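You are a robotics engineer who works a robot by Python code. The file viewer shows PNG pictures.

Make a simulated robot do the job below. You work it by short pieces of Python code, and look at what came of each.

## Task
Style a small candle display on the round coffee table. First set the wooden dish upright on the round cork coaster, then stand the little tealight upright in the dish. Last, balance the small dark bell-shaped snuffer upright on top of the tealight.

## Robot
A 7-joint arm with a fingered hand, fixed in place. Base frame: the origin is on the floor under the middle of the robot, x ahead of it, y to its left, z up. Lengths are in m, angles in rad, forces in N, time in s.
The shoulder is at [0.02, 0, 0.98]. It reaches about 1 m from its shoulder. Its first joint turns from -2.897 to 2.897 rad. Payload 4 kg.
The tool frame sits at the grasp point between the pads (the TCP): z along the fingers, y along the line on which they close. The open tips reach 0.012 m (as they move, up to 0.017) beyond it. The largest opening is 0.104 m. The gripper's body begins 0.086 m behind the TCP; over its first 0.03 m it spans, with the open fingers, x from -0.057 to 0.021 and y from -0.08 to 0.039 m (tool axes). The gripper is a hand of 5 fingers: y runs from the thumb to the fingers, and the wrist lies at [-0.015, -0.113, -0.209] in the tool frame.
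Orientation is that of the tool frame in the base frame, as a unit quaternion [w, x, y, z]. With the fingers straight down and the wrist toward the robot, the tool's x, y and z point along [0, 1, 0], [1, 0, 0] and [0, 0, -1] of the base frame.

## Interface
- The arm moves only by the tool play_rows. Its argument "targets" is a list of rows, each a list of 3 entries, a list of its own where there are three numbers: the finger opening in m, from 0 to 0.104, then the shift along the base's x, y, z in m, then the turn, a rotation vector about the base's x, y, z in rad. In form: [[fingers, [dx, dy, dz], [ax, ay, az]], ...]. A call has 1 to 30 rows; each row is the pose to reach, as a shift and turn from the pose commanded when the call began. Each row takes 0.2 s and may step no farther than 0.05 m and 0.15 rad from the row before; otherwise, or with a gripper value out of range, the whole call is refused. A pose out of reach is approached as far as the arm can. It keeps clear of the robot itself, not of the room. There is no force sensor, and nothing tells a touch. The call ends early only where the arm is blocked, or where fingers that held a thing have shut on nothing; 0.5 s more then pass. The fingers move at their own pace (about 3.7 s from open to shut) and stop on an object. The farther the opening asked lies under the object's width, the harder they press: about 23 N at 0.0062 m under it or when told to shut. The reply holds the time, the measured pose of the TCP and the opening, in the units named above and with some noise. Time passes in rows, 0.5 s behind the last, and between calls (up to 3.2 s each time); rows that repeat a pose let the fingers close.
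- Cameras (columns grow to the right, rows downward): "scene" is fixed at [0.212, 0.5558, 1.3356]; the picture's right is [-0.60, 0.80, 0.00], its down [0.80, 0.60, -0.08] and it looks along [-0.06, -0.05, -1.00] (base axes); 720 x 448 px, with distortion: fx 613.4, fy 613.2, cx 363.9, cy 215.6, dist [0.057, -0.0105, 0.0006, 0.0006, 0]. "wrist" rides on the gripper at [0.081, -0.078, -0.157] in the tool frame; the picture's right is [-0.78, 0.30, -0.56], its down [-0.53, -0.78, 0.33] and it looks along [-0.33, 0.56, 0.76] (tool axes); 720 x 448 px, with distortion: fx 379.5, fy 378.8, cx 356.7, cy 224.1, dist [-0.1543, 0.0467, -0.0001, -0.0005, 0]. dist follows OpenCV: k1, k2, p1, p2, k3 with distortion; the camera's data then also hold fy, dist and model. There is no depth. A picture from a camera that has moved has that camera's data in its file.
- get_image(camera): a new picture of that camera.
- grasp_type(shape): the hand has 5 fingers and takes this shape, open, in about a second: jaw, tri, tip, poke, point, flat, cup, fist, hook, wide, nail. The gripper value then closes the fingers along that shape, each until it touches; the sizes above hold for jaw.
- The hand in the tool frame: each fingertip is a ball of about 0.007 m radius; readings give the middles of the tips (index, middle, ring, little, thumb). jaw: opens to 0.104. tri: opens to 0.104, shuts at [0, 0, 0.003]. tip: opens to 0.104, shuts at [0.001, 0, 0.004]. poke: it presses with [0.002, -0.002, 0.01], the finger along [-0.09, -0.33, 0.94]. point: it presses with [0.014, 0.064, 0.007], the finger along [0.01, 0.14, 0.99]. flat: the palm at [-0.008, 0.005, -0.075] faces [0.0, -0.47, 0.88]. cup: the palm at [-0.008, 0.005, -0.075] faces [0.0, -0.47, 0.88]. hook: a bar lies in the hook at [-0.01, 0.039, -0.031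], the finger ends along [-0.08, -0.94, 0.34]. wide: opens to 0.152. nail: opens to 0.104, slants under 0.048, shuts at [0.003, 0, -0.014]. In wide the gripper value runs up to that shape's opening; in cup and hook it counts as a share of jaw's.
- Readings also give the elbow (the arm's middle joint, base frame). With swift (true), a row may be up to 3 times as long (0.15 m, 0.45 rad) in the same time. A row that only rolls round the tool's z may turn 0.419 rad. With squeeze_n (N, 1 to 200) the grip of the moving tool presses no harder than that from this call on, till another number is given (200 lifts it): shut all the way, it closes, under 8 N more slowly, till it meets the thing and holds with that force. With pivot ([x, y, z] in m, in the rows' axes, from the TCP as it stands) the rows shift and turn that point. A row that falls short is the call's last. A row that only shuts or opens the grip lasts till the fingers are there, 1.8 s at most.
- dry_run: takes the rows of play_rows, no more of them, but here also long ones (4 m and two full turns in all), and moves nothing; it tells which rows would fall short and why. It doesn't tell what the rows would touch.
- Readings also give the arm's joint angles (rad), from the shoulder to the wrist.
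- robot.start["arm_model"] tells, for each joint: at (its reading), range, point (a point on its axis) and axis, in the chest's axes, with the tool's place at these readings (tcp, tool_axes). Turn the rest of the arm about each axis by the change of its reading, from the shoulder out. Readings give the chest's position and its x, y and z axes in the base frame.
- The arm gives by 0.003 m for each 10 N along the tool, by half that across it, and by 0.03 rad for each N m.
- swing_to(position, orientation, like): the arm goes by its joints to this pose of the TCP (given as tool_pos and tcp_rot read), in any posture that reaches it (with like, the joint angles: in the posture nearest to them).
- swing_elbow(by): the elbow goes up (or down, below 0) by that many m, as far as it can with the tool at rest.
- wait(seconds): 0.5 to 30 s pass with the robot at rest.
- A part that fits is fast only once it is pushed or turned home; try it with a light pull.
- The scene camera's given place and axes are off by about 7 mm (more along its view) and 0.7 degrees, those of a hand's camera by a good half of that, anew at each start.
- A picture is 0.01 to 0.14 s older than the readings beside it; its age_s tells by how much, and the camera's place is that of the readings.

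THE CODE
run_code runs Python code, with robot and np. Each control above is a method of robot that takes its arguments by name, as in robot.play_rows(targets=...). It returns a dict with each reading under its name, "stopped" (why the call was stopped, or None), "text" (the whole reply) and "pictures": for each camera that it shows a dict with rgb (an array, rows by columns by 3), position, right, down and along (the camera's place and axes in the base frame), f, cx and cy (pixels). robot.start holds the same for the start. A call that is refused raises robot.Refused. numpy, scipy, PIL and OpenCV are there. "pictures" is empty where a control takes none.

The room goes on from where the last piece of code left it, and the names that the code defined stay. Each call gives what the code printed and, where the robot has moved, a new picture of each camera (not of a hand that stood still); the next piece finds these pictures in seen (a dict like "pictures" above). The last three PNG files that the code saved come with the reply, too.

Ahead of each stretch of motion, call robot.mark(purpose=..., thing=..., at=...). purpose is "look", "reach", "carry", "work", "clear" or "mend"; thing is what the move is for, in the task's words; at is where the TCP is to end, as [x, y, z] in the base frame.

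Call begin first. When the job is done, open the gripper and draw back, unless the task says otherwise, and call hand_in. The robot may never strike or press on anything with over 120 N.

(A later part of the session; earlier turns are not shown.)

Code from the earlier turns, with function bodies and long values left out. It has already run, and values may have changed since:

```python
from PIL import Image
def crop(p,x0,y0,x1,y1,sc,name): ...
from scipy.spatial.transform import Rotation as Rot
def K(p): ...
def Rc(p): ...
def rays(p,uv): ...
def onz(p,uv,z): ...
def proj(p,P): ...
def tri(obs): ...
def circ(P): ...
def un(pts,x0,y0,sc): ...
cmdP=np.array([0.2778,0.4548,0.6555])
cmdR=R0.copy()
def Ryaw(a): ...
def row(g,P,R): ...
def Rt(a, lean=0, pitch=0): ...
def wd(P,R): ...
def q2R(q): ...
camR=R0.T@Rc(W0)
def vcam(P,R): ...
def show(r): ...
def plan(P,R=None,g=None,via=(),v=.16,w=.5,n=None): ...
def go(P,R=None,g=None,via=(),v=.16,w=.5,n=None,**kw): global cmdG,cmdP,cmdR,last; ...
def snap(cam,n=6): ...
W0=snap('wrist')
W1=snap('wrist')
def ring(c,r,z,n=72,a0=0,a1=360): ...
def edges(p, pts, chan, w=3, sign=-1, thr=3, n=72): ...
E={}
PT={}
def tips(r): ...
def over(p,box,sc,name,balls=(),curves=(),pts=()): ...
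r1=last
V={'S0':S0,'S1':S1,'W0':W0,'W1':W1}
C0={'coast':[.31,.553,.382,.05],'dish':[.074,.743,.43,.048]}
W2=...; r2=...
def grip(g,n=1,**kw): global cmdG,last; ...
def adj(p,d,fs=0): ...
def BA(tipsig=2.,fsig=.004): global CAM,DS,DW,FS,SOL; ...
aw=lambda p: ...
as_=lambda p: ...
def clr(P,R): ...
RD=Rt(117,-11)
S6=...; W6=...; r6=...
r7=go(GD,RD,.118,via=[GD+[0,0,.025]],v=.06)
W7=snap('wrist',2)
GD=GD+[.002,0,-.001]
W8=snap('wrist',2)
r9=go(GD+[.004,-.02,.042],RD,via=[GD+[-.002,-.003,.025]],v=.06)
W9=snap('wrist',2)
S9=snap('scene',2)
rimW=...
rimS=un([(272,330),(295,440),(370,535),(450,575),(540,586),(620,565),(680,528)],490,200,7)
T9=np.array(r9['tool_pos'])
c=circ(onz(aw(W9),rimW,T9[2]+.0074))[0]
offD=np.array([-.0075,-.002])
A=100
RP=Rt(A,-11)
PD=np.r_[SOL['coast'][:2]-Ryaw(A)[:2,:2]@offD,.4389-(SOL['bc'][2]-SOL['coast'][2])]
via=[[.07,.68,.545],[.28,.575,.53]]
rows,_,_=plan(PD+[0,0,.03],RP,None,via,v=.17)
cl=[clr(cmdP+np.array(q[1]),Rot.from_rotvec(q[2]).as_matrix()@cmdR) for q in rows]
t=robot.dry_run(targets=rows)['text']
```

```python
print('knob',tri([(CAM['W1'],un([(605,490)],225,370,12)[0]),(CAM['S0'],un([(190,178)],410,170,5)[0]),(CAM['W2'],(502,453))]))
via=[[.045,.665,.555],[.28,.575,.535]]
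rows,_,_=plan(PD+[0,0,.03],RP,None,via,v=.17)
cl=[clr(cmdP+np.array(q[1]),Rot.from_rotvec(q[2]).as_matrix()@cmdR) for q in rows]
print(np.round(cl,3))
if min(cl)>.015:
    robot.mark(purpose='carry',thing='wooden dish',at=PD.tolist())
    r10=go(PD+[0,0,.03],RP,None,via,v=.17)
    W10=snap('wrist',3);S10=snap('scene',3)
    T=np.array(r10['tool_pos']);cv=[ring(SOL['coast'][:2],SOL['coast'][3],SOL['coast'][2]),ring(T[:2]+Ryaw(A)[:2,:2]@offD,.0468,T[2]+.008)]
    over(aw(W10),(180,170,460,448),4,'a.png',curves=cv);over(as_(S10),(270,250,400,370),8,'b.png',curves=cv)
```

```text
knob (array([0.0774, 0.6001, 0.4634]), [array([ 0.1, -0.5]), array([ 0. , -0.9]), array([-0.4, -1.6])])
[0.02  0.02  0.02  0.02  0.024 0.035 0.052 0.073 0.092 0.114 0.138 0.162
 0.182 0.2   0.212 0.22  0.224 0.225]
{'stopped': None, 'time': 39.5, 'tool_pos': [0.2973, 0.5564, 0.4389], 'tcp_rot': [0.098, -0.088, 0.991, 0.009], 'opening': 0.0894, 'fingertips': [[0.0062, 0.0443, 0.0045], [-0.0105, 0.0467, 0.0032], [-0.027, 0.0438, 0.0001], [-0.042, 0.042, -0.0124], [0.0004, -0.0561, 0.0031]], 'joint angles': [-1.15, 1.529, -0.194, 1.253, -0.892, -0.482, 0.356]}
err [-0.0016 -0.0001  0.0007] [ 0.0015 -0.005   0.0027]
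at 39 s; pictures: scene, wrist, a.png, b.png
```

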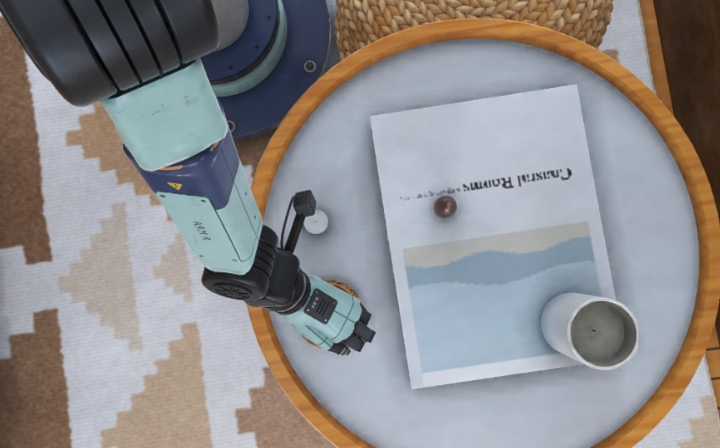

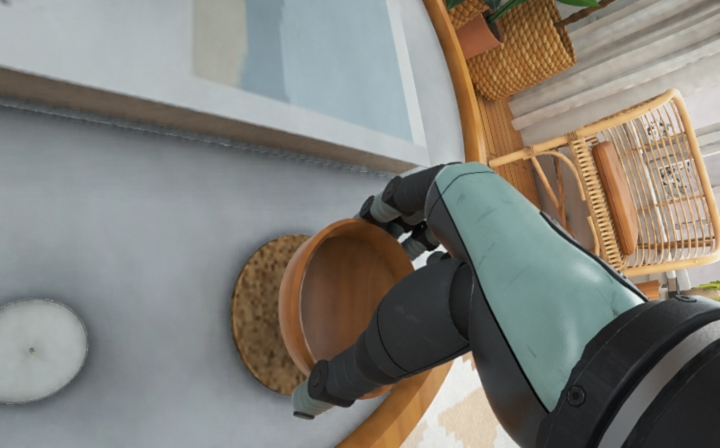

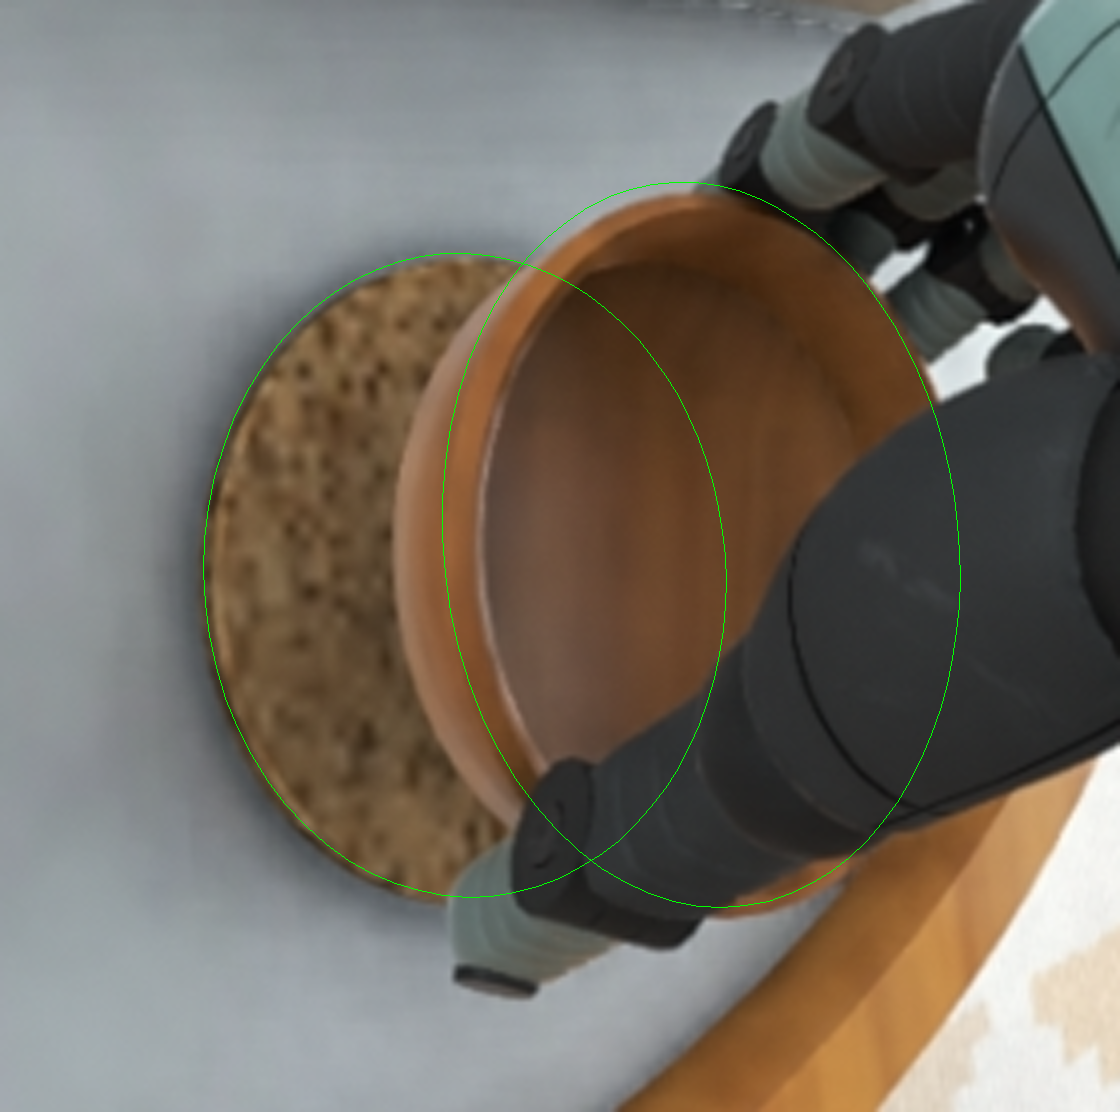

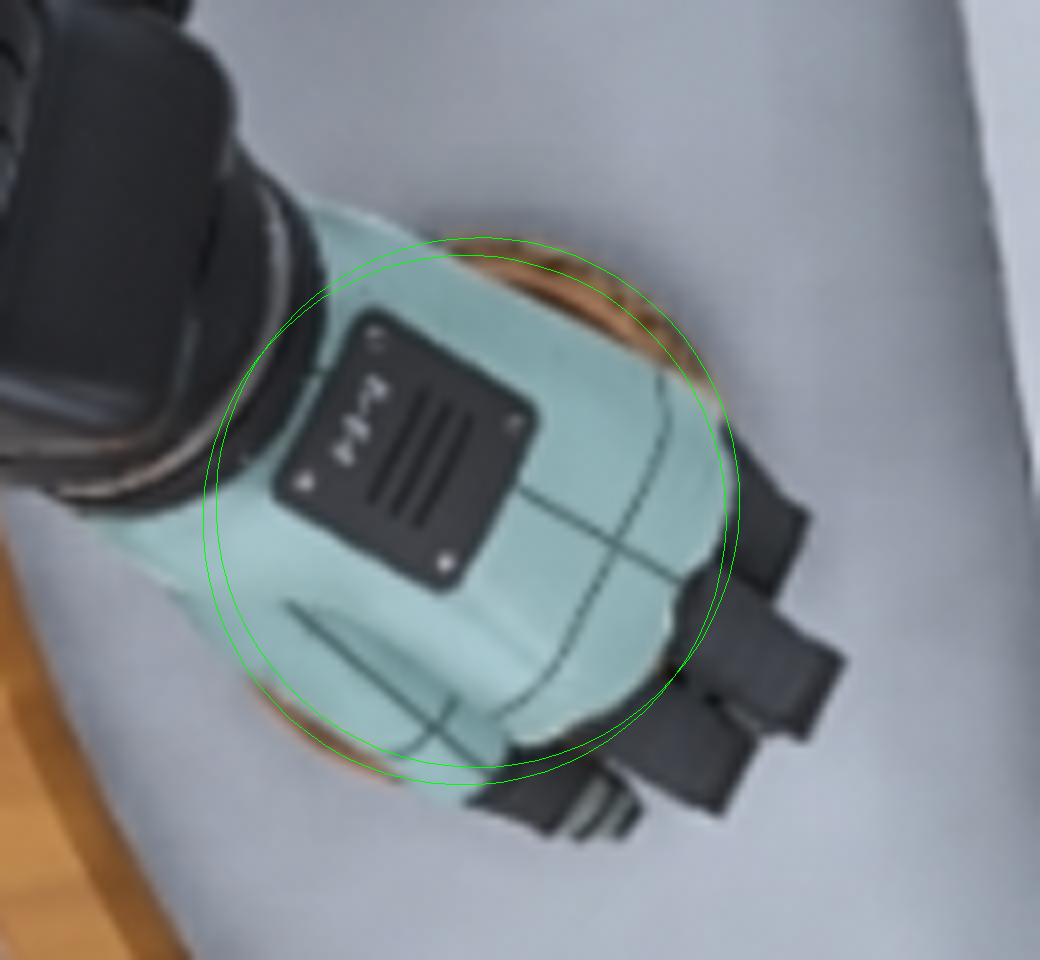

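```python
crop(W10,0,285,110,415,8,'a.png');crop(W10,160,40,440,190,4,'b.png');crop(S6,295,200,337,243,20,'c.png')
```

```text
at 39 s; pictures: a.png, b.png, c.png
```

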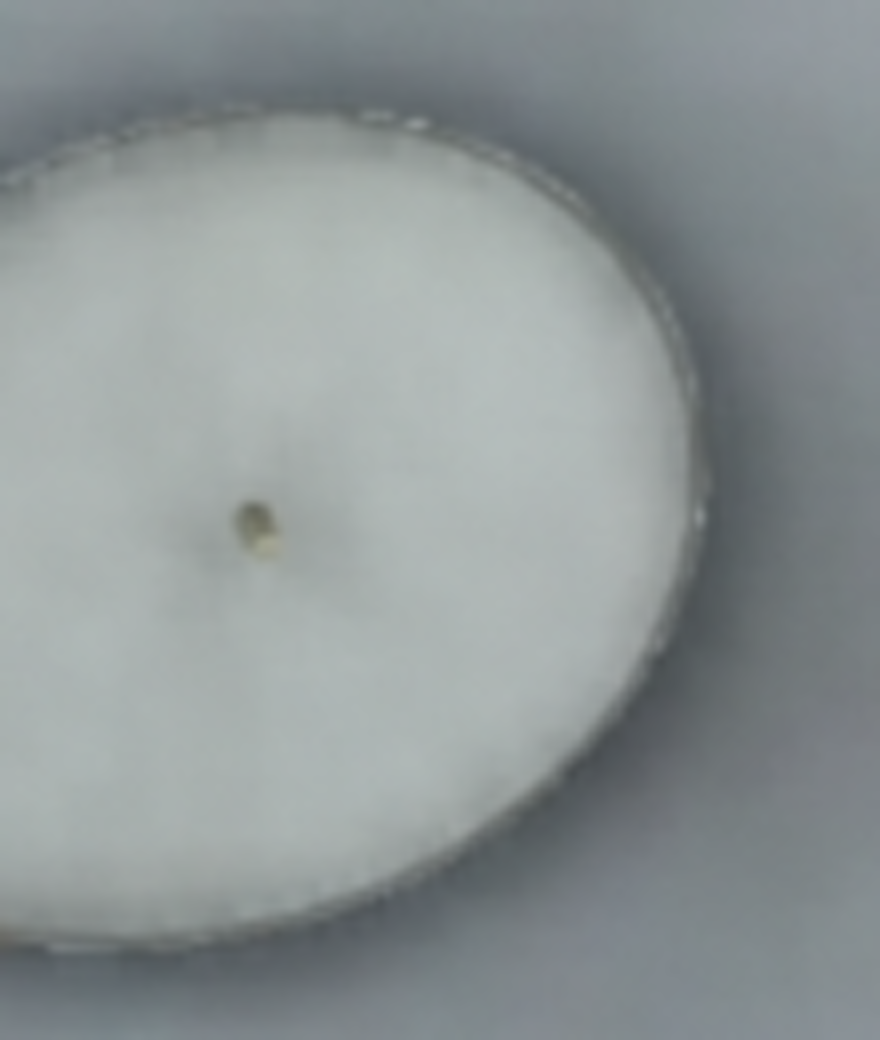

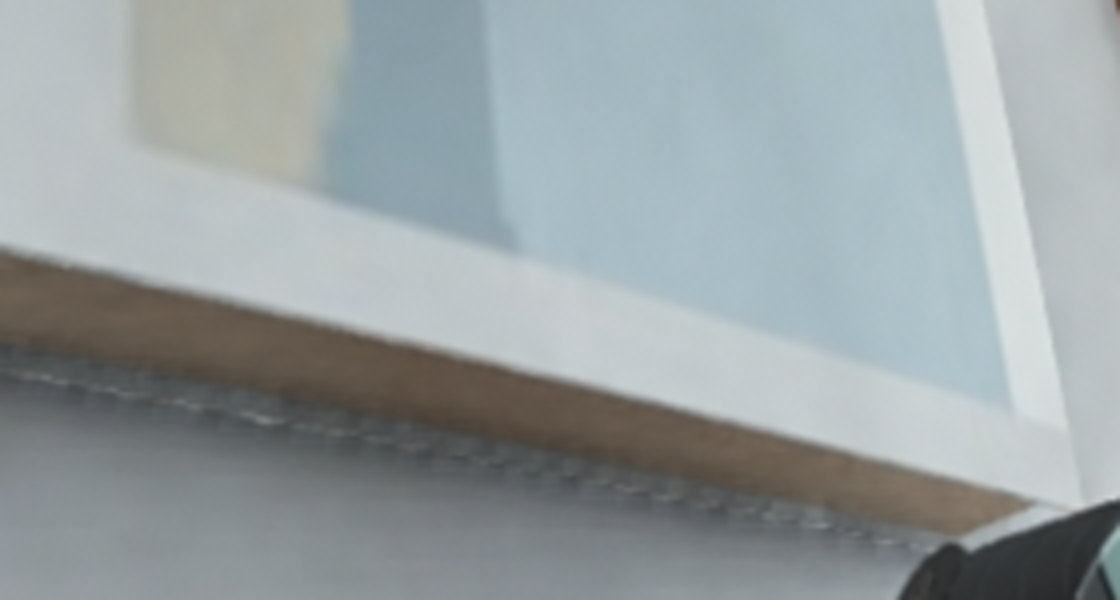

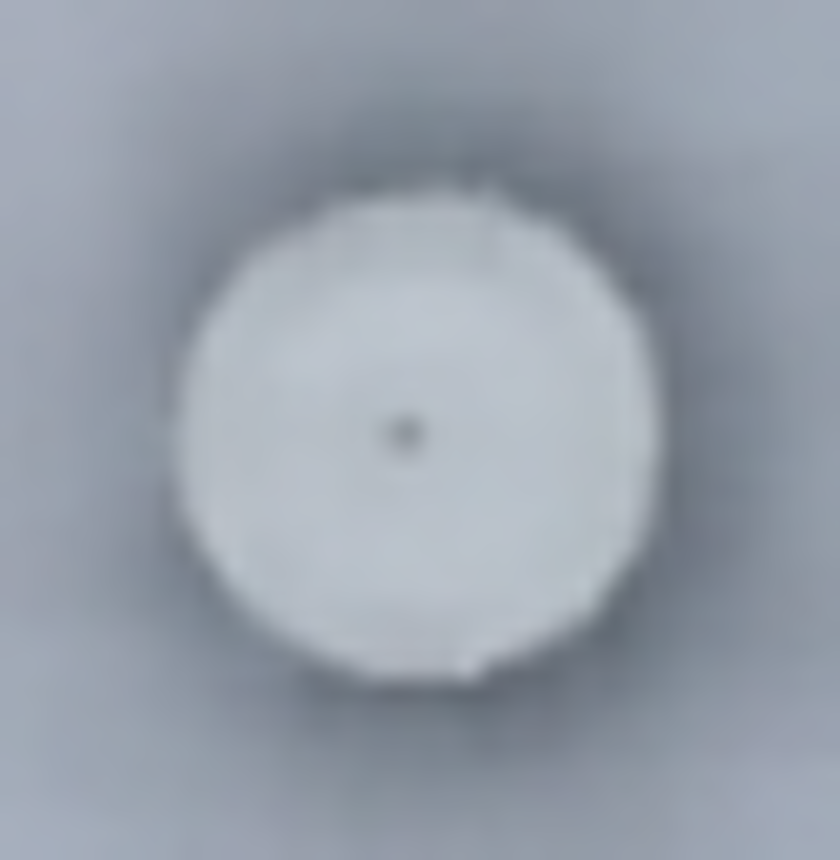

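```python
V['W10']=W10
PT['beige','W10'],PT['blue','W10']=un([(133,140),(1015,414)],160,40,4)
E['coast','W10']=un([(219,560),(235,440),(290,340),(370,283),(460,260),(240,710),(300,822),(370,880),(440,901)],180,170,4)
G3=[1/3]*3
E['tea','W10']=edges(W10,un([(20,185),(290,115),(520,178),(650,320),(692,470),(640,670),(450,850),(150,935)],0,285,8),G3,thr=5,w=2)
E['tea','S6']=edges(S6,un([(175,435),(250,262),(420,192),(595,265),(665,435),(595,612),(420,682),(250,612)],295,200,20),G3,thr=5,w=2,n=36)
E['tea','W0']=edges(W0,proj(W0,ring((.21106,.4558),.01848,.40)),G3,thr=5,w=2,n=36)
C0['tea']=[.207,.458,.403,.018]
BA()
offD=np.array([-.008,-.003])
PD=np.r_[SOL['coast'][:2]-Ryaw(A)[:2,:2]@offD+[.001,0],.4389-(SOL['bc'][2]-SOL['coast'][2])-.0012];print(PD)
assert abs(PD[2]-.407)<.003
robot.mark(purpose='carry',thing='wooden dish',at=PD.tolist())
r11=go(PD,RP,v=.04)
W11=snap('wrist',2);S11=snap('scene',2)
crop(W11,220,190,460,430,4,'a.png');print(tips(r11))
```

```text
cost 44.86194749494681 wrist [ 0.0029 -0.0015 -0.0096  0.0029 -0.0021 -0.0009] scene [ 0.0004 -0.0001  0.0005 -0.0027 -0.0044  0.0037] f [ 0.0013 -0.    ]
coast [0.3072 0.5556 0.3925 0.0497] [0.0006 0.0005 0.0011 0.0001]
dish [0.07   0.7427 0.446  0.0468] [0.0004 0.0005 0.001  0.0001]
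jar [0.1062 0.8476 0.544  0.045 ] [0.0008 0.0008 0.0012 0.0003]
floor [0.07   0.7423 0.4354 0.0395] [0.0006 0.0005 0.0016 0.0003]
dish2 [0.026  0.785  0.446  0.0465] [0.0005 0.0005 0.001  0.0002]
dish3 [0.0262 0.7842 0.446  0.0468] [0.0005 0.0006 0.001  0.0002]
tea [0.2087 0.4565 0.4011 0.0186] [0.0006 0.0005 0.0016 0.0001]
bc [0.3206 0.7166 0.423 ] [0.0006 0.0007 0.0008]
beige [0.1648 0.5867 0.4231] [0.0005 0.0005 0.0009]
blue [0.2939 0.7149 0.423 ] [0.0006 0.0007 0.0009]
beige2 [-0.0306  0.7811  0.423 ] [0.0005 0.0006 0.0009]
[0.2998 0.5572 0.4072]
{'stopped': None, 'time': 41.0, 'tool_pos': [0.2997, 0.5583, 0.411], 'tcp_rot': [0.098, -0.088, 0.991, 0.008], 'opening': 0.0881, 'fingertips': [[0.0062, 0.0443, 0.0045], [-0.0105, 0.0467, 0.0032], [-0.027, 0.0438, 0.0001], [-0.042, 0.042, -0.0124], [0.0001, -0.0554, 0.0027]], 'joint angles': [-1.148, 1.606, -0.195, 1.173, -0.885, -0.475, 0.363]}
err [-0.0001  0.0011  0.0038] [-0.0005 -0.0052  0.0025]
[[0.2868 0.601  0.4053]
 [0.3022 0.6062 0.4099]
 [0.3181 0.6061 0.4161]
 [0.3305 0.6065 0.4313]
 [0.3099 0.5038 0.4084]]
at 41 s; pictures: scene, wrist, a.png
```

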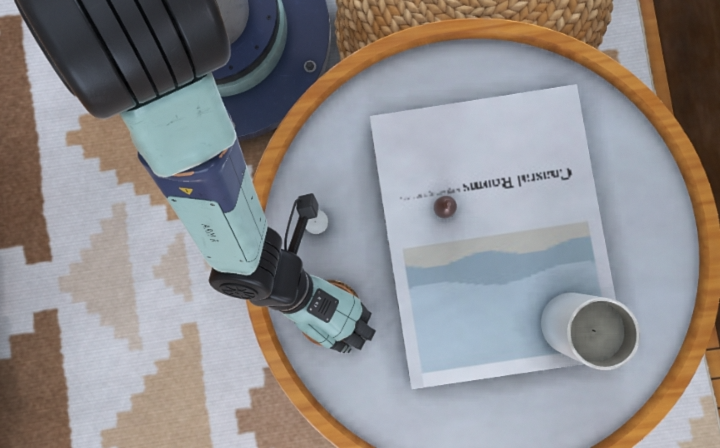

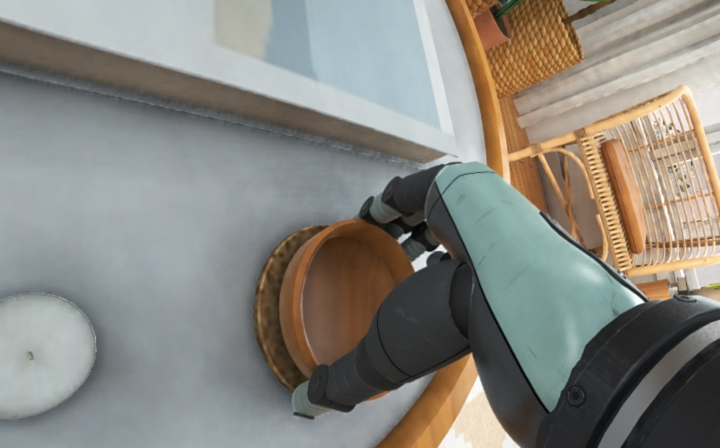

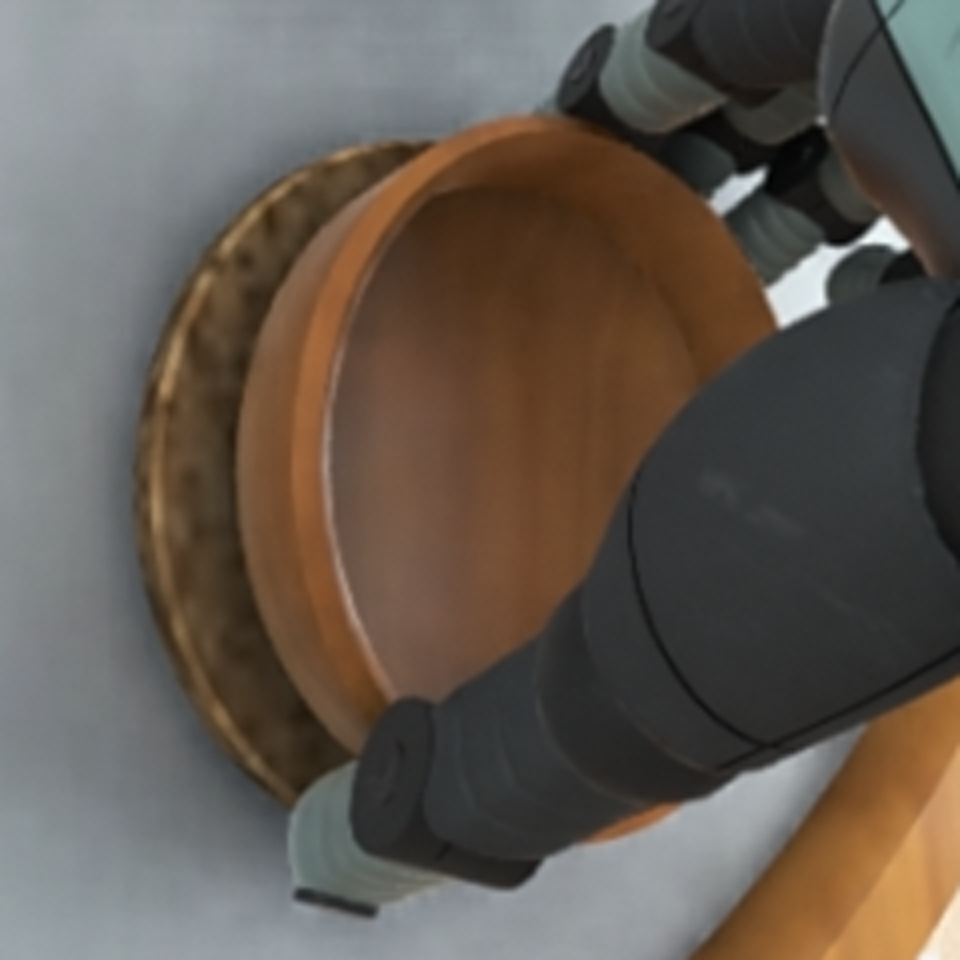

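```python
robot.mark(purpose='clear',thing='wooden dish',at=PD.tolist())
r12=grip(.110)
W12=snap('wrist',3);S12=snap('scene',2)
cv=[ring(SOL['coast'][:2],SOL['coast'][3],SOL['coast'][2]),ring(SOL['coast'][:2],.0468,SOL['coast'][2]+.023),ring(SOL['tea'][:2],SOL['tea'][3],SOL['tea'][2])]
over(aw(W12),(0,190,460,448),3,'a.png',curves=cv);over(aw(W11),(0,190,460,448),3,'b.png',curves=cv);print(tips(r12))
```

```text
{'stopped': None, 'time': 42.5, 'tool_pos': [0.2991, 0.5568, 0.4087], 'tcp_rot': [0.098, -0.088, 0.991, 0.009], 'opening': 0.1106, 'fingertips': [[0.0059, 0.0615, 0.001], [-0.0108, 0.0616, 0.0018], [-0.0279, 0.0623, -0.0003], [-0.0427, 0.0589, -0.021], [-0.0001, -0.0619, 0.0002]], 'joint angles': [-1.145, 1.611, -0.194, 1.169, -0.881, -0.478, 0.358]}
err [-0.0007 -0.0004  0.0015]
[[0.2828 0.6164 0.4066]
 [0.299  0.6194 0.4091]
 [0.315  0.6229 0.4145]
 [0.3259 0.6214 0.4377]
 [0.3101 0.4959 0.4085]]
at 43 s; pictures: scene, wrist, a.png, b.png
```

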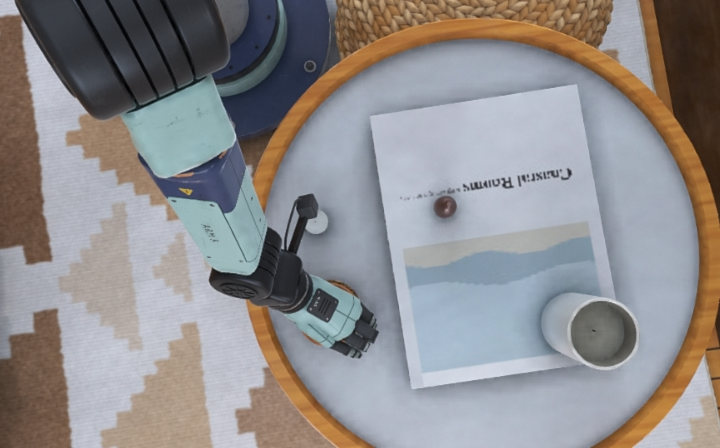

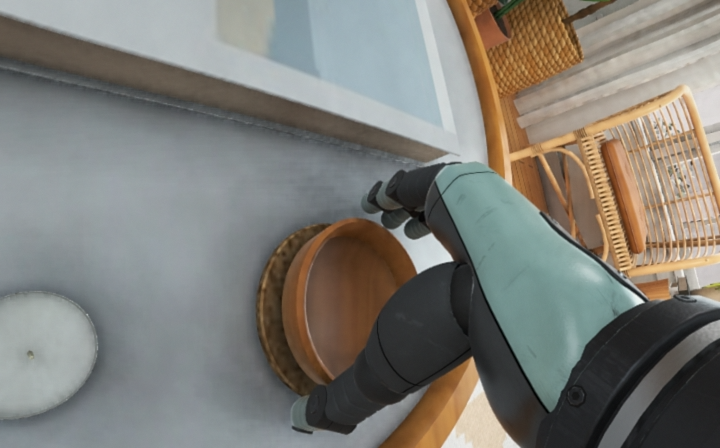

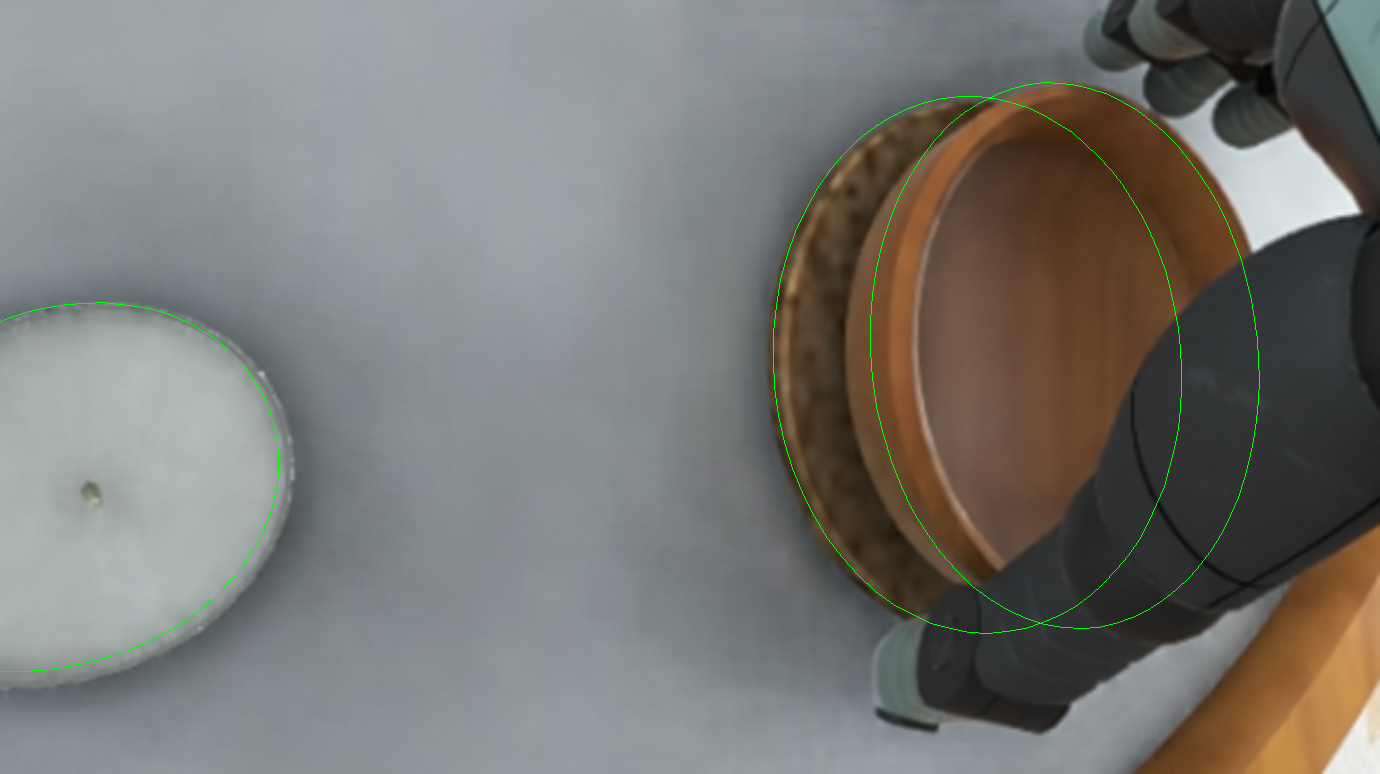

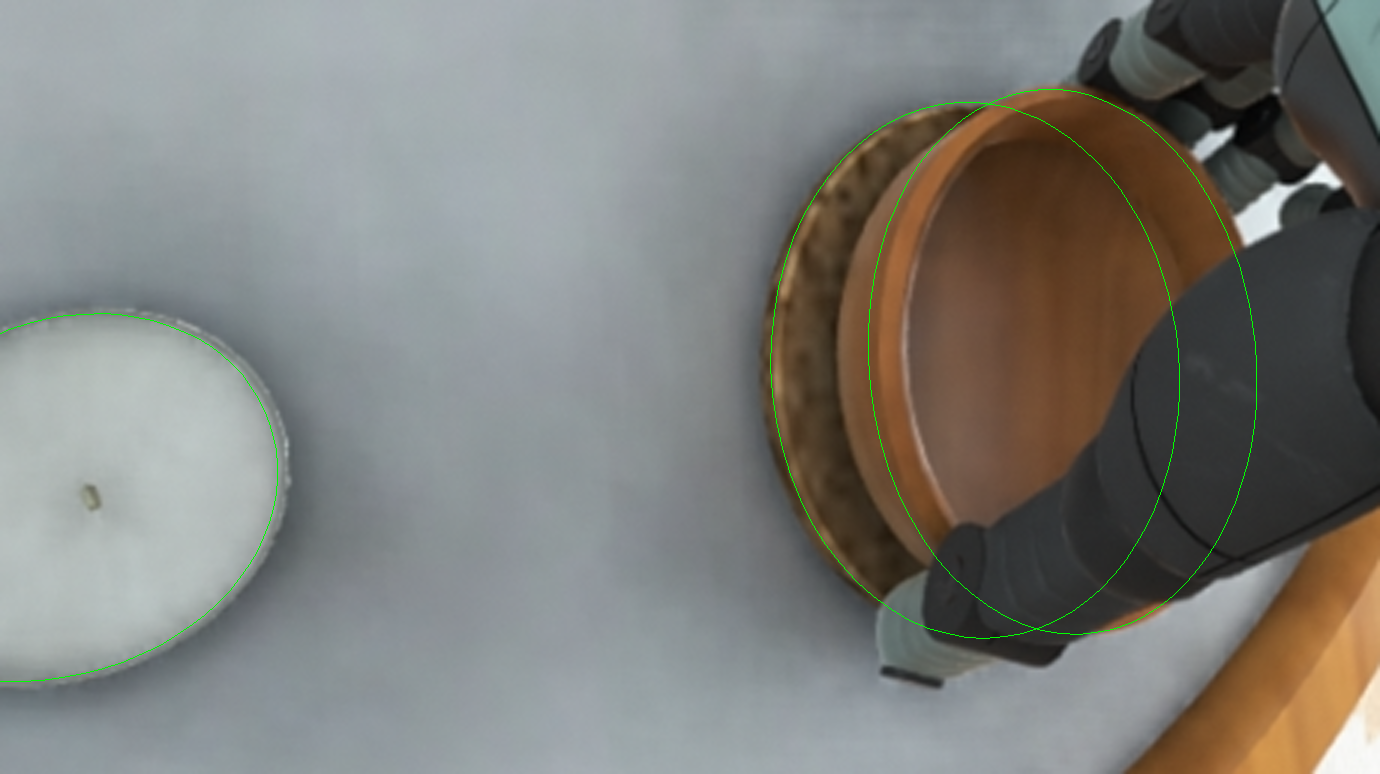

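```python
RT=Rt(95,0);tea=SOL['tea'][:2]
robot.mark(purpose='reach',thing='tealight',at=[tea[0],tea[1],.40])
r13=go([tea[0],tea[1]+.003,.455],RT,.110,via=[cmdP+[0,0,.06],cmdP+[0,0,.085],[.235,.485,.485]],v=.14)
r13=robot.grasp_type(shape='tri');cmdG=.104;show(r13)
W13=snap('wrist',4);S13=snap('scene',4)
cv=[ring(SOL['coast'][:2],SOL['coast'][3],SOL['coast'][2]),ring(SOL['coast'][:2],.0468,SOL['coast'][2]+.023),ring(SOL['tea'][:2],SOL['tea'][3],SOL['tea'][2])]
over(aw(W13),(200,160,480,448),4,'a.png',tips(r13),curves=cv);over(as_(S13),(270,170,400,370),5,'b.png',curves=cv)
```

```text
{'stopped': None, 'time': 45.2, 'tool_pos': [0.2087, 0.4587, 0.4545], 'tcp_rot': [0.003, -0.045, 0.999, -0.001], 'opening': 0.1106, 'fingertips': [[0.0059, 0.0615, 0.001], [-0.0108, 0.0616, 0.0018], [-0.0279, 0.0623, -0.0003], [-0.0428, 0.0599, -0.0219], [-0.0001, -0.0619, 0.0002]], 'joint angles': [-1.178, 1.417, -0.169, 1.651, -0.728, -0.679, 0.286]}
err [-0.     -0.0008 -0.0005] [-0.0017 -0.0061  0.0028]
{'stopped': None, 'time': 46.1, 'tool_pos': [0.2087, 0.4587, 0.4545], 'tcp_rot': [0.003, -0.045, 0.999, -0.001], 'opening': 0.0959, 'fingertips': [[0.0074, 0.0578, 0.0024], [-0.0091, 0.0596, 0.0032], [-0.0245, -0.0077, -0.0491], [-0.035, -0.0088, -0.0578], [-0.0002, -0.06, 0.0009]], 'joint angles': [-1.178, 1.417, -0.169, 1.651, -0.728, -0.679, 0.286]}
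at 46 s; pictures: scene, wrist, a.png, b.png
```

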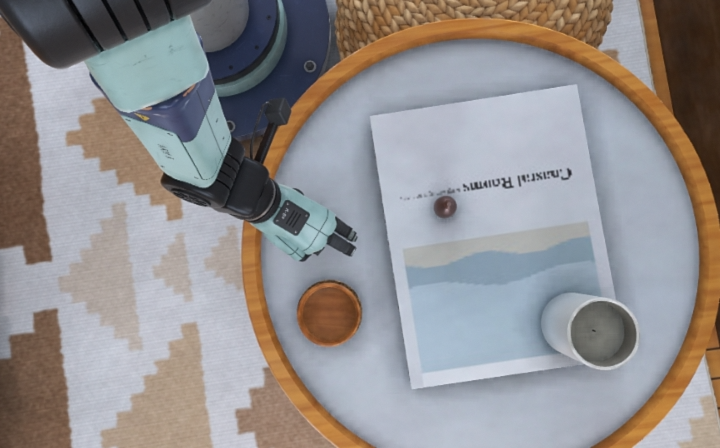

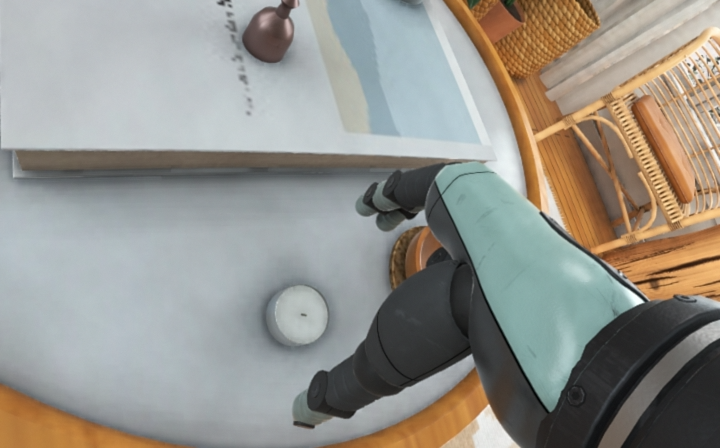

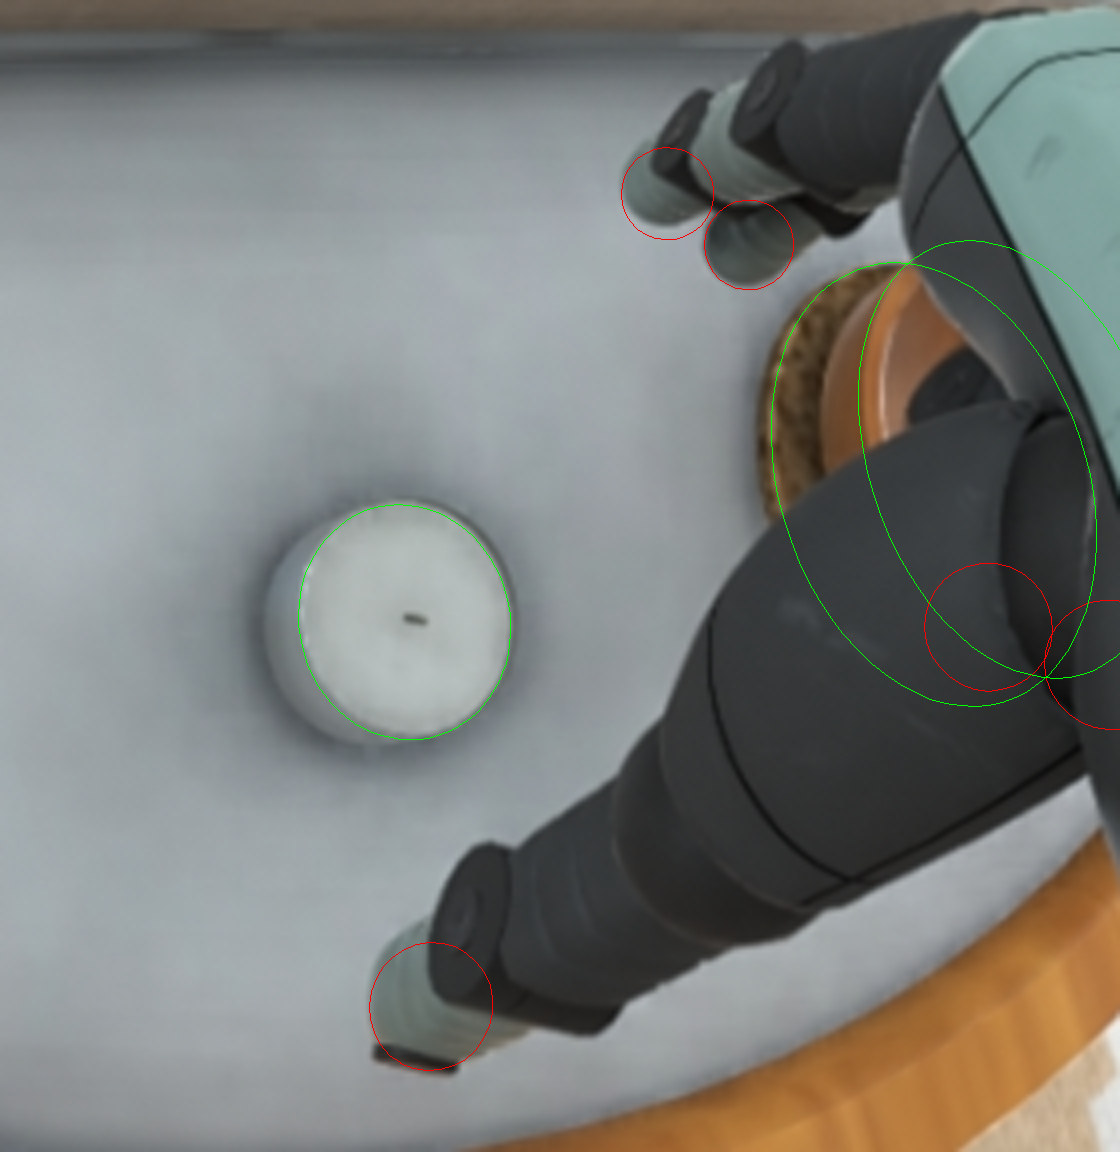

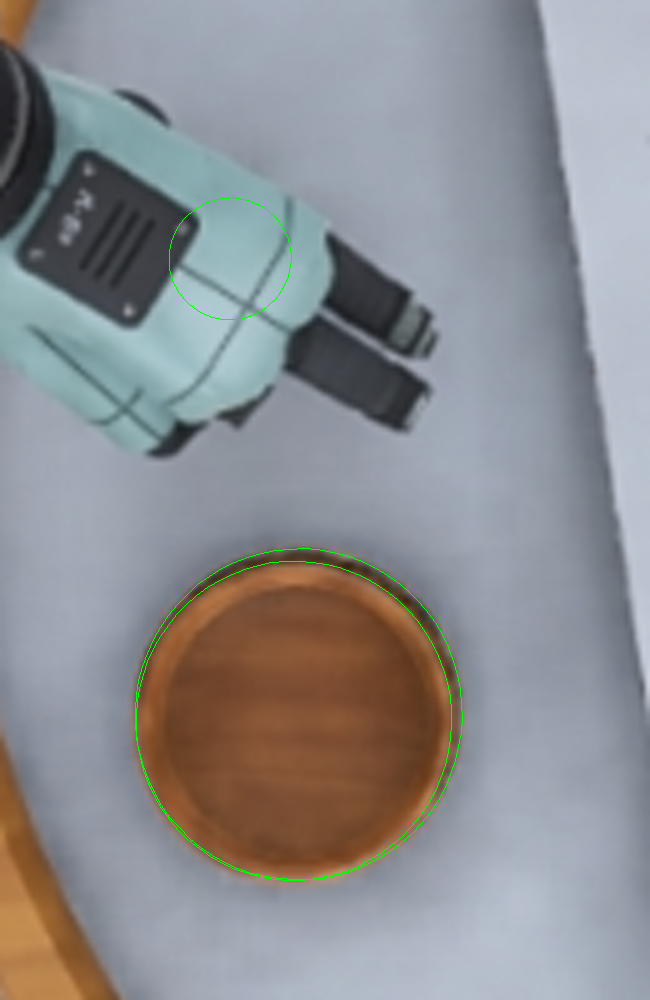

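```python
V['W13']=W13;V['S13']=S13;V['W12']=W12;V['W7']=W7
E['tea','W13']=un([(302,610),(325,535),(400,503),(475,535),(510,620),(485,706),(415,738),(335,700)],200,160,4)
E['dish4','W12']=un([(886,340),(905,215),(965,122),(1060,84),(1150,115),(1220,190),(1250,250),(905,480),(955,570)],0,190,3)
E['dish4','S13']=un([(138,722),(185,608),(295,565),(405,610),(453,722),(405,838),(295,885),(183,838)],270,170,5)
C0['dish4']=[.308,.556,.417,.047]
BA()
tb=un([(265,625),(275,570),(290,545),(280,690),(320,730)],200,160,4)
for z in [.382,.384,.386,.388,.39]:
    print(z,np.linalg.norm(onz(CAM['W13'],tb,z)[:,:2]-SOL['tea'][:2],axis=1))
# book's lower corner under its upper corner
c=onz(CAM['S0'],[(370.3,116.2)],SOL['bc'][2])[0];print('corner',c,proj(CAM['W13'],[c,[c[0],c[1],.388],[c[0],c[1],.385]]))
# dish floor: far edge of the floor in steep and slanted views
for dz in [.010,.012,.014,.016,.018,.02]:
    o=[]
    for v,k,e in [('W2','dish',un([(370,375),(470,402),(535,470),(562,560)],180,130,3)),('W1','dish',un([(222,560),(270,385),(400,258),(620,200)],40,235,7)),('W6','dish3',un([(440,338),(490,368),(530,430),(550,500)],180,130,3)),('W12','dish4',un([(1050,140),(1110,168),(1160,228),(1188,290)],0,190,3))]:
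        o.append(np.linalg.norm(onz(CAM[v],e,SOL[k][2]-dz)[:,:2]-SOL[k][:2],axis=1).mean())
    print(dz,np.array(o))
crop(W13,230,0,320,75,12,'a.png');crop(W13,0,130,100,200,8,'b.png')
```

```text
cost 49.45057200223202 wrist [ 0.0029 -0.0017 -0.0095  0.0023 -0.002  -0.0009] scene [-0.0001 -0.0005  0.0004 -0.0031 -0.004   0.0043] f [0.001  0.0001]
coast [0.3072 0.5555 0.3926 0.0497] [0.0005 0.0005 0.0011 0.0001]
dish [0.0701 0.7427 0.4458 0.0468] [0.0004 0.0005 0.001  0.0001]
jar [0.1064 0.8477 0.5439 0.045 ] [0.0008 0.0008 0.0012 0.0002]
floor [0.0701 0.7424 0.4353 0.0396] [0.0006 0.0005 0.0016 0.0003]
dish2 [0.0261 0.7851 0.4459 0.0465] [0.0005 0.0005 0.001  0.0002]
dish3 [0.0263 0.7843 0.4459 0.0468] [0.0005 0.0006 0.001  0.0002]
tea [0.2087 0.4565 0.4016 0.0186] [0.0005 0.0004 0.0013 0.0001]
dish4 [0.3083 0.5557 0.4177 0.0471] [0.0008 0.0008 0.0014 0.0004]
bc [0.3207 0.7165 0.423 ] [0.0006 0.0007 0.0008]
beige [0.1649 0.5867 0.423 ] [0.0005 0.0005 0.0008]
blue [0.294  0.7148 0.423 ] [0.0006 0.0007 0.0009]
beige2 [-0.0305  0.7812  0.423 ] [0.0005 0.0006 0.0009]
0.382 [0.0167 0.0181 0.0191 0.0169 0.0174]
0.384 [0.0174 0.0186 0.0193 0.0177 0.0179]
0.386 [0.0182 0.019  0.0196 0.0185 0.0184]
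0.388 [0.019  0.0196 0.0199 0.0192 0.0189]
0.39 [0.0197 0.0201 0.0202 0.02   0.0195]
corner [0.0325 0.4301 0.423 ] [[  3.8334 143.5957]
 [ 16.7267 176.2007]
 [ 17.665  178.5781]]
0.01 [0.0393 0.0387 0.0386 0.0378]
0.012 [0.0402 0.0392 0.0401 0.0394]
0.014 [0.0412 0.0398 0.0417 0.0411]
0.016 [0.0422 0.0403 0.0432 0.0428]
0.018 [0.0432 0.0409 0.0448 0.0445]
0.02 [0.0442 0.0414 0.0465 0.0463]
at 46 s; pictures: a.png, b.png
```

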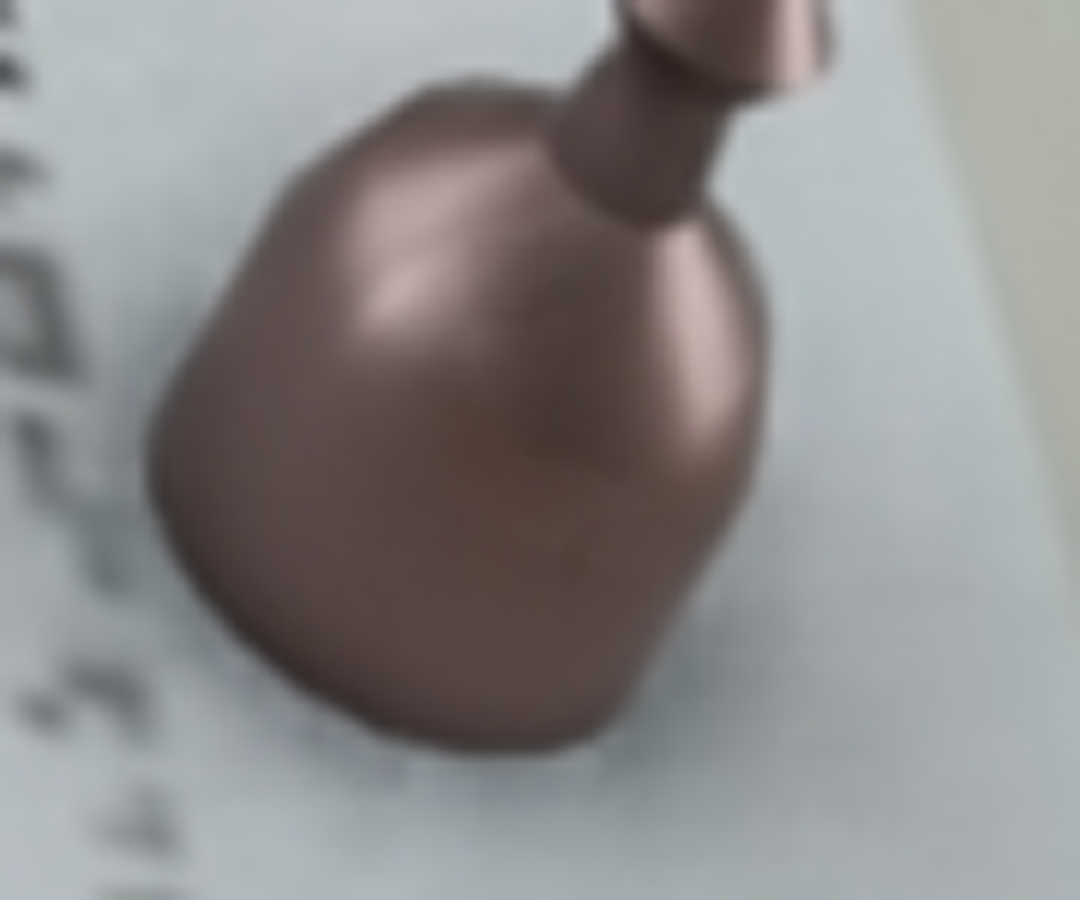

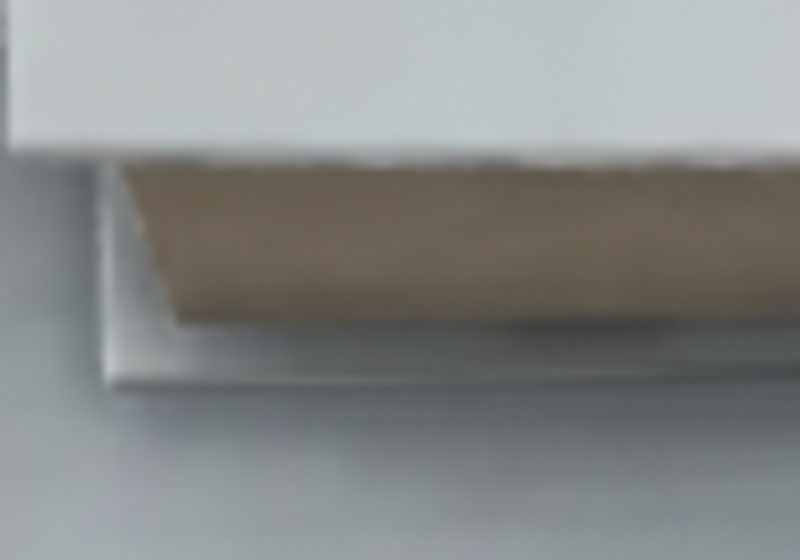

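```python
GT=np.r_[SOL['tea'][:2]+[0,.001],.4002]
robot.mark(purpose='reach',thing='tealight',at=GT.tolist())
r14=go(GT,RT,.056,n=11)
W14=snap('wrist',2);S14=snap('scene',2)
cv=[ring(SOL['tea'][:2],SOL['tea'][3],SOL['tea'][2])]
over(aw(W14),(260,220,440,420),6,'a.png',tips(r14),curves=cv);print(tips(r14))
```

```text
{'stopped': None, 'time': 49.1, 'tool_pos': [0.2089, 0.4571, 0.3997], 'tcp_rot': [0.003, -0.045, 0.999, -0.001], 'opening': 0.0554, 'fingertips': [[0.0081, 0.0349, 0.0046], [-0.0094, 0.0342, 0.0046], [-0.0254, -0.0072, -0.0544], [-0.0369, -0.0082, -0.0621], [-0.0001, -0.0366, 0.0038]], 'joint angles': [-1.164, 1.557, -0.155, 1.525, -0.695, -0.682, 0.253]}
err [ 0.0002 -0.0004 -0.0005] [-0.0017 -0.0061  0.0028]
[[0.1977 0.4911 0.395 ]
 [0.2152 0.492  0.3951]
 [0.2345 0.4523 0.4543]
 [0.246  0.4524 0.462 ]
 [0.2123 0.4207 0.396 ]]
at 49 s; pictures: scene, wrist, a.png
```

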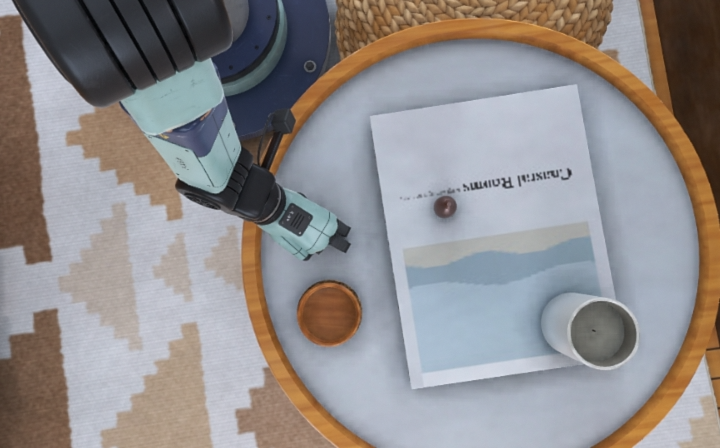

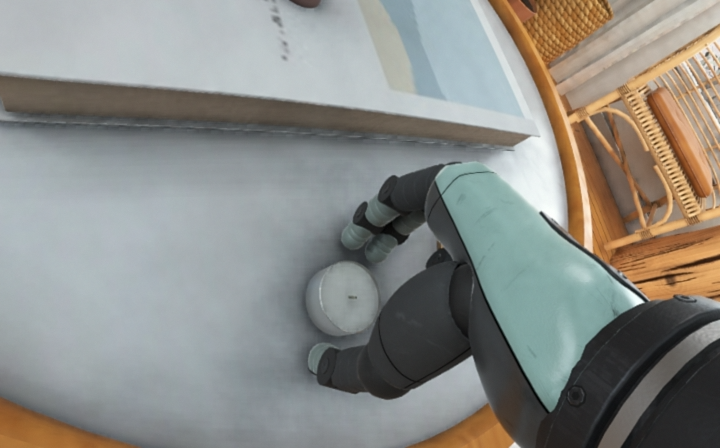

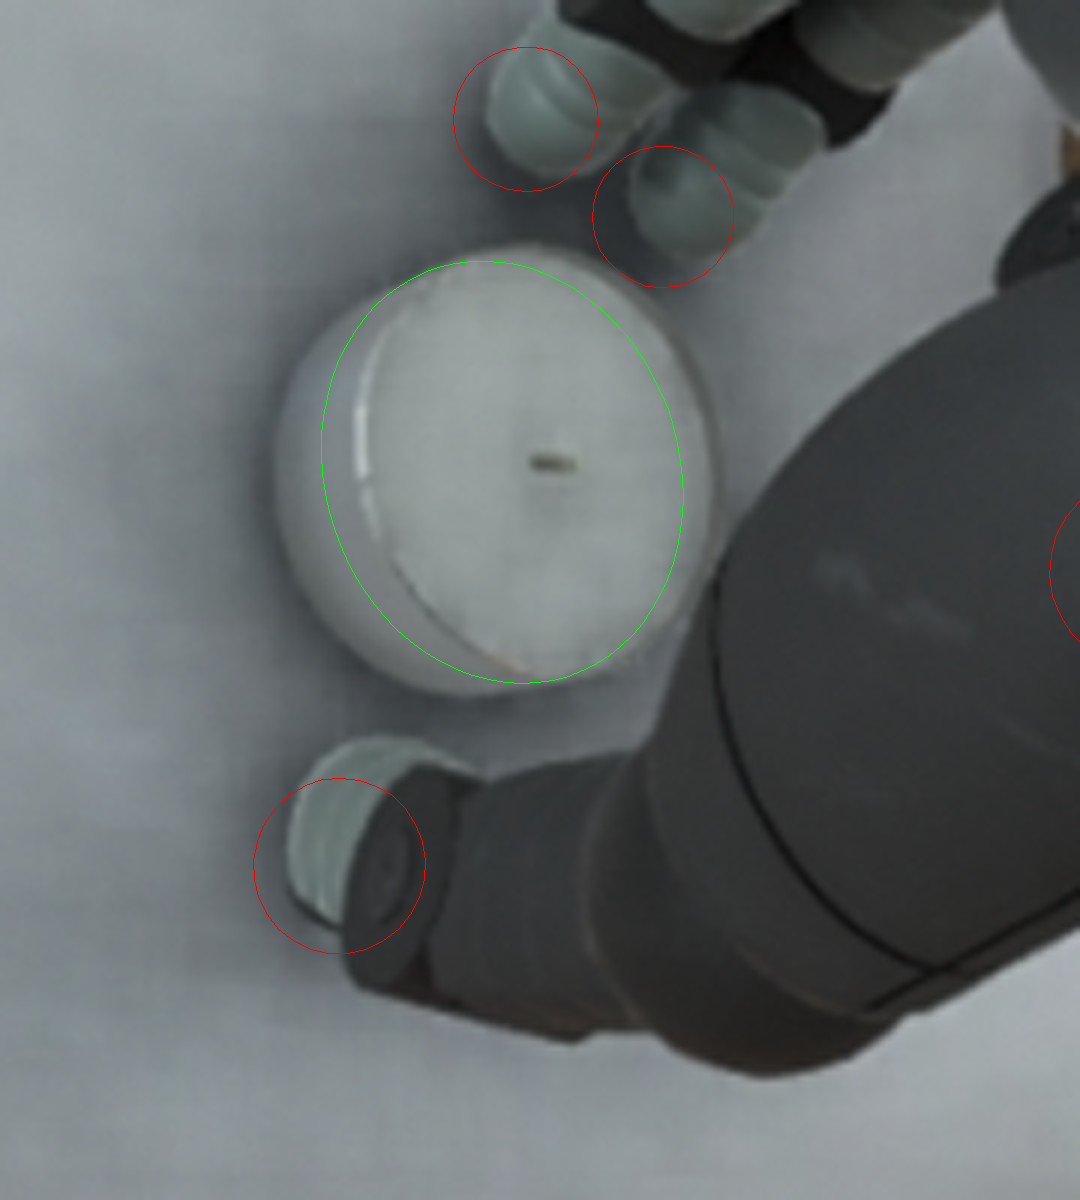

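```python
for nm,w,r_ in [('1',W1,r1),('2',W2,r2),('6',W6,r6),('7',W7,r7),('9',W9,r9),('10',W10,r10),('11',W11,r11),('12',W12,r12),('13',W13,r13),('14',W14,r14),('seen',seen['wrist'],r14)]:
    R=q2R(r_['tcp_rot']);print(nm,R.T@(w['position']-np.array(r_['tool_pos'])),Rot.from_matrix(R.T@Rc(w)@camR.T).as_rotvec(),w['age_s'])
Wn=snap('wrist',2);print(Wn['position'],W14['position'])
over(aw(Wn),(260,220,440,420),5,'a.png',tips(r14),curves=cv)
Image.fromarray(np.clip(np.abs(Wn['rgb'].astype(int)-W13['rgb'])*3,0,255).astype(np.uint8)).save('c.png')
```

```text
1 [ 0.0807 -0.0777 -0.1571] [-0.0012 -0.     -0.0018] 0.054
2 [ 0.0805 -0.0771 -0.156 ] [-0.002  -0.0008  0.0008] 0.054
6 [ 0.0818 -0.0795 -0.1566] [-0.0022 -0.0012 -0.0018] 0.04
7 [ 0.0802 -0.0791 -0.1558] [-0.0051 -0.0016 -0.0016] 0.042
9 [ 0.081  -0.0769 -0.1573] [-0.0036 -0.      0.0011] 0.021
10 [ 0.0797 -0.0777 -0.1577] [-0.0014  0.0004  0.0014] 0.036
11 [ 0.0816 -0.0778 -0.1555] [-0.0023 -0.0002  0.0021] 0.045
12 [ 0.0799 -0.0773 -0.1567] [-0.0018 -0.      0.0013] 0.039
13 [ 0.081  -0.0765 -0.1569] [-0.0019  0.0004  0.0008] 0.025
14 [ 0.0794 -0.0759 -0.1589] [-0.0037  0.0001  0.0014] 0.029
seen [ 0.0794 -0.0759 -0.1589] [-0.0037  0.0001  0.0014] 0.029
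[0.1357 0.3746 0.5583] [0.1357 0.3746 0.5583]
at 49 s; pictures: a.png, c.png
```

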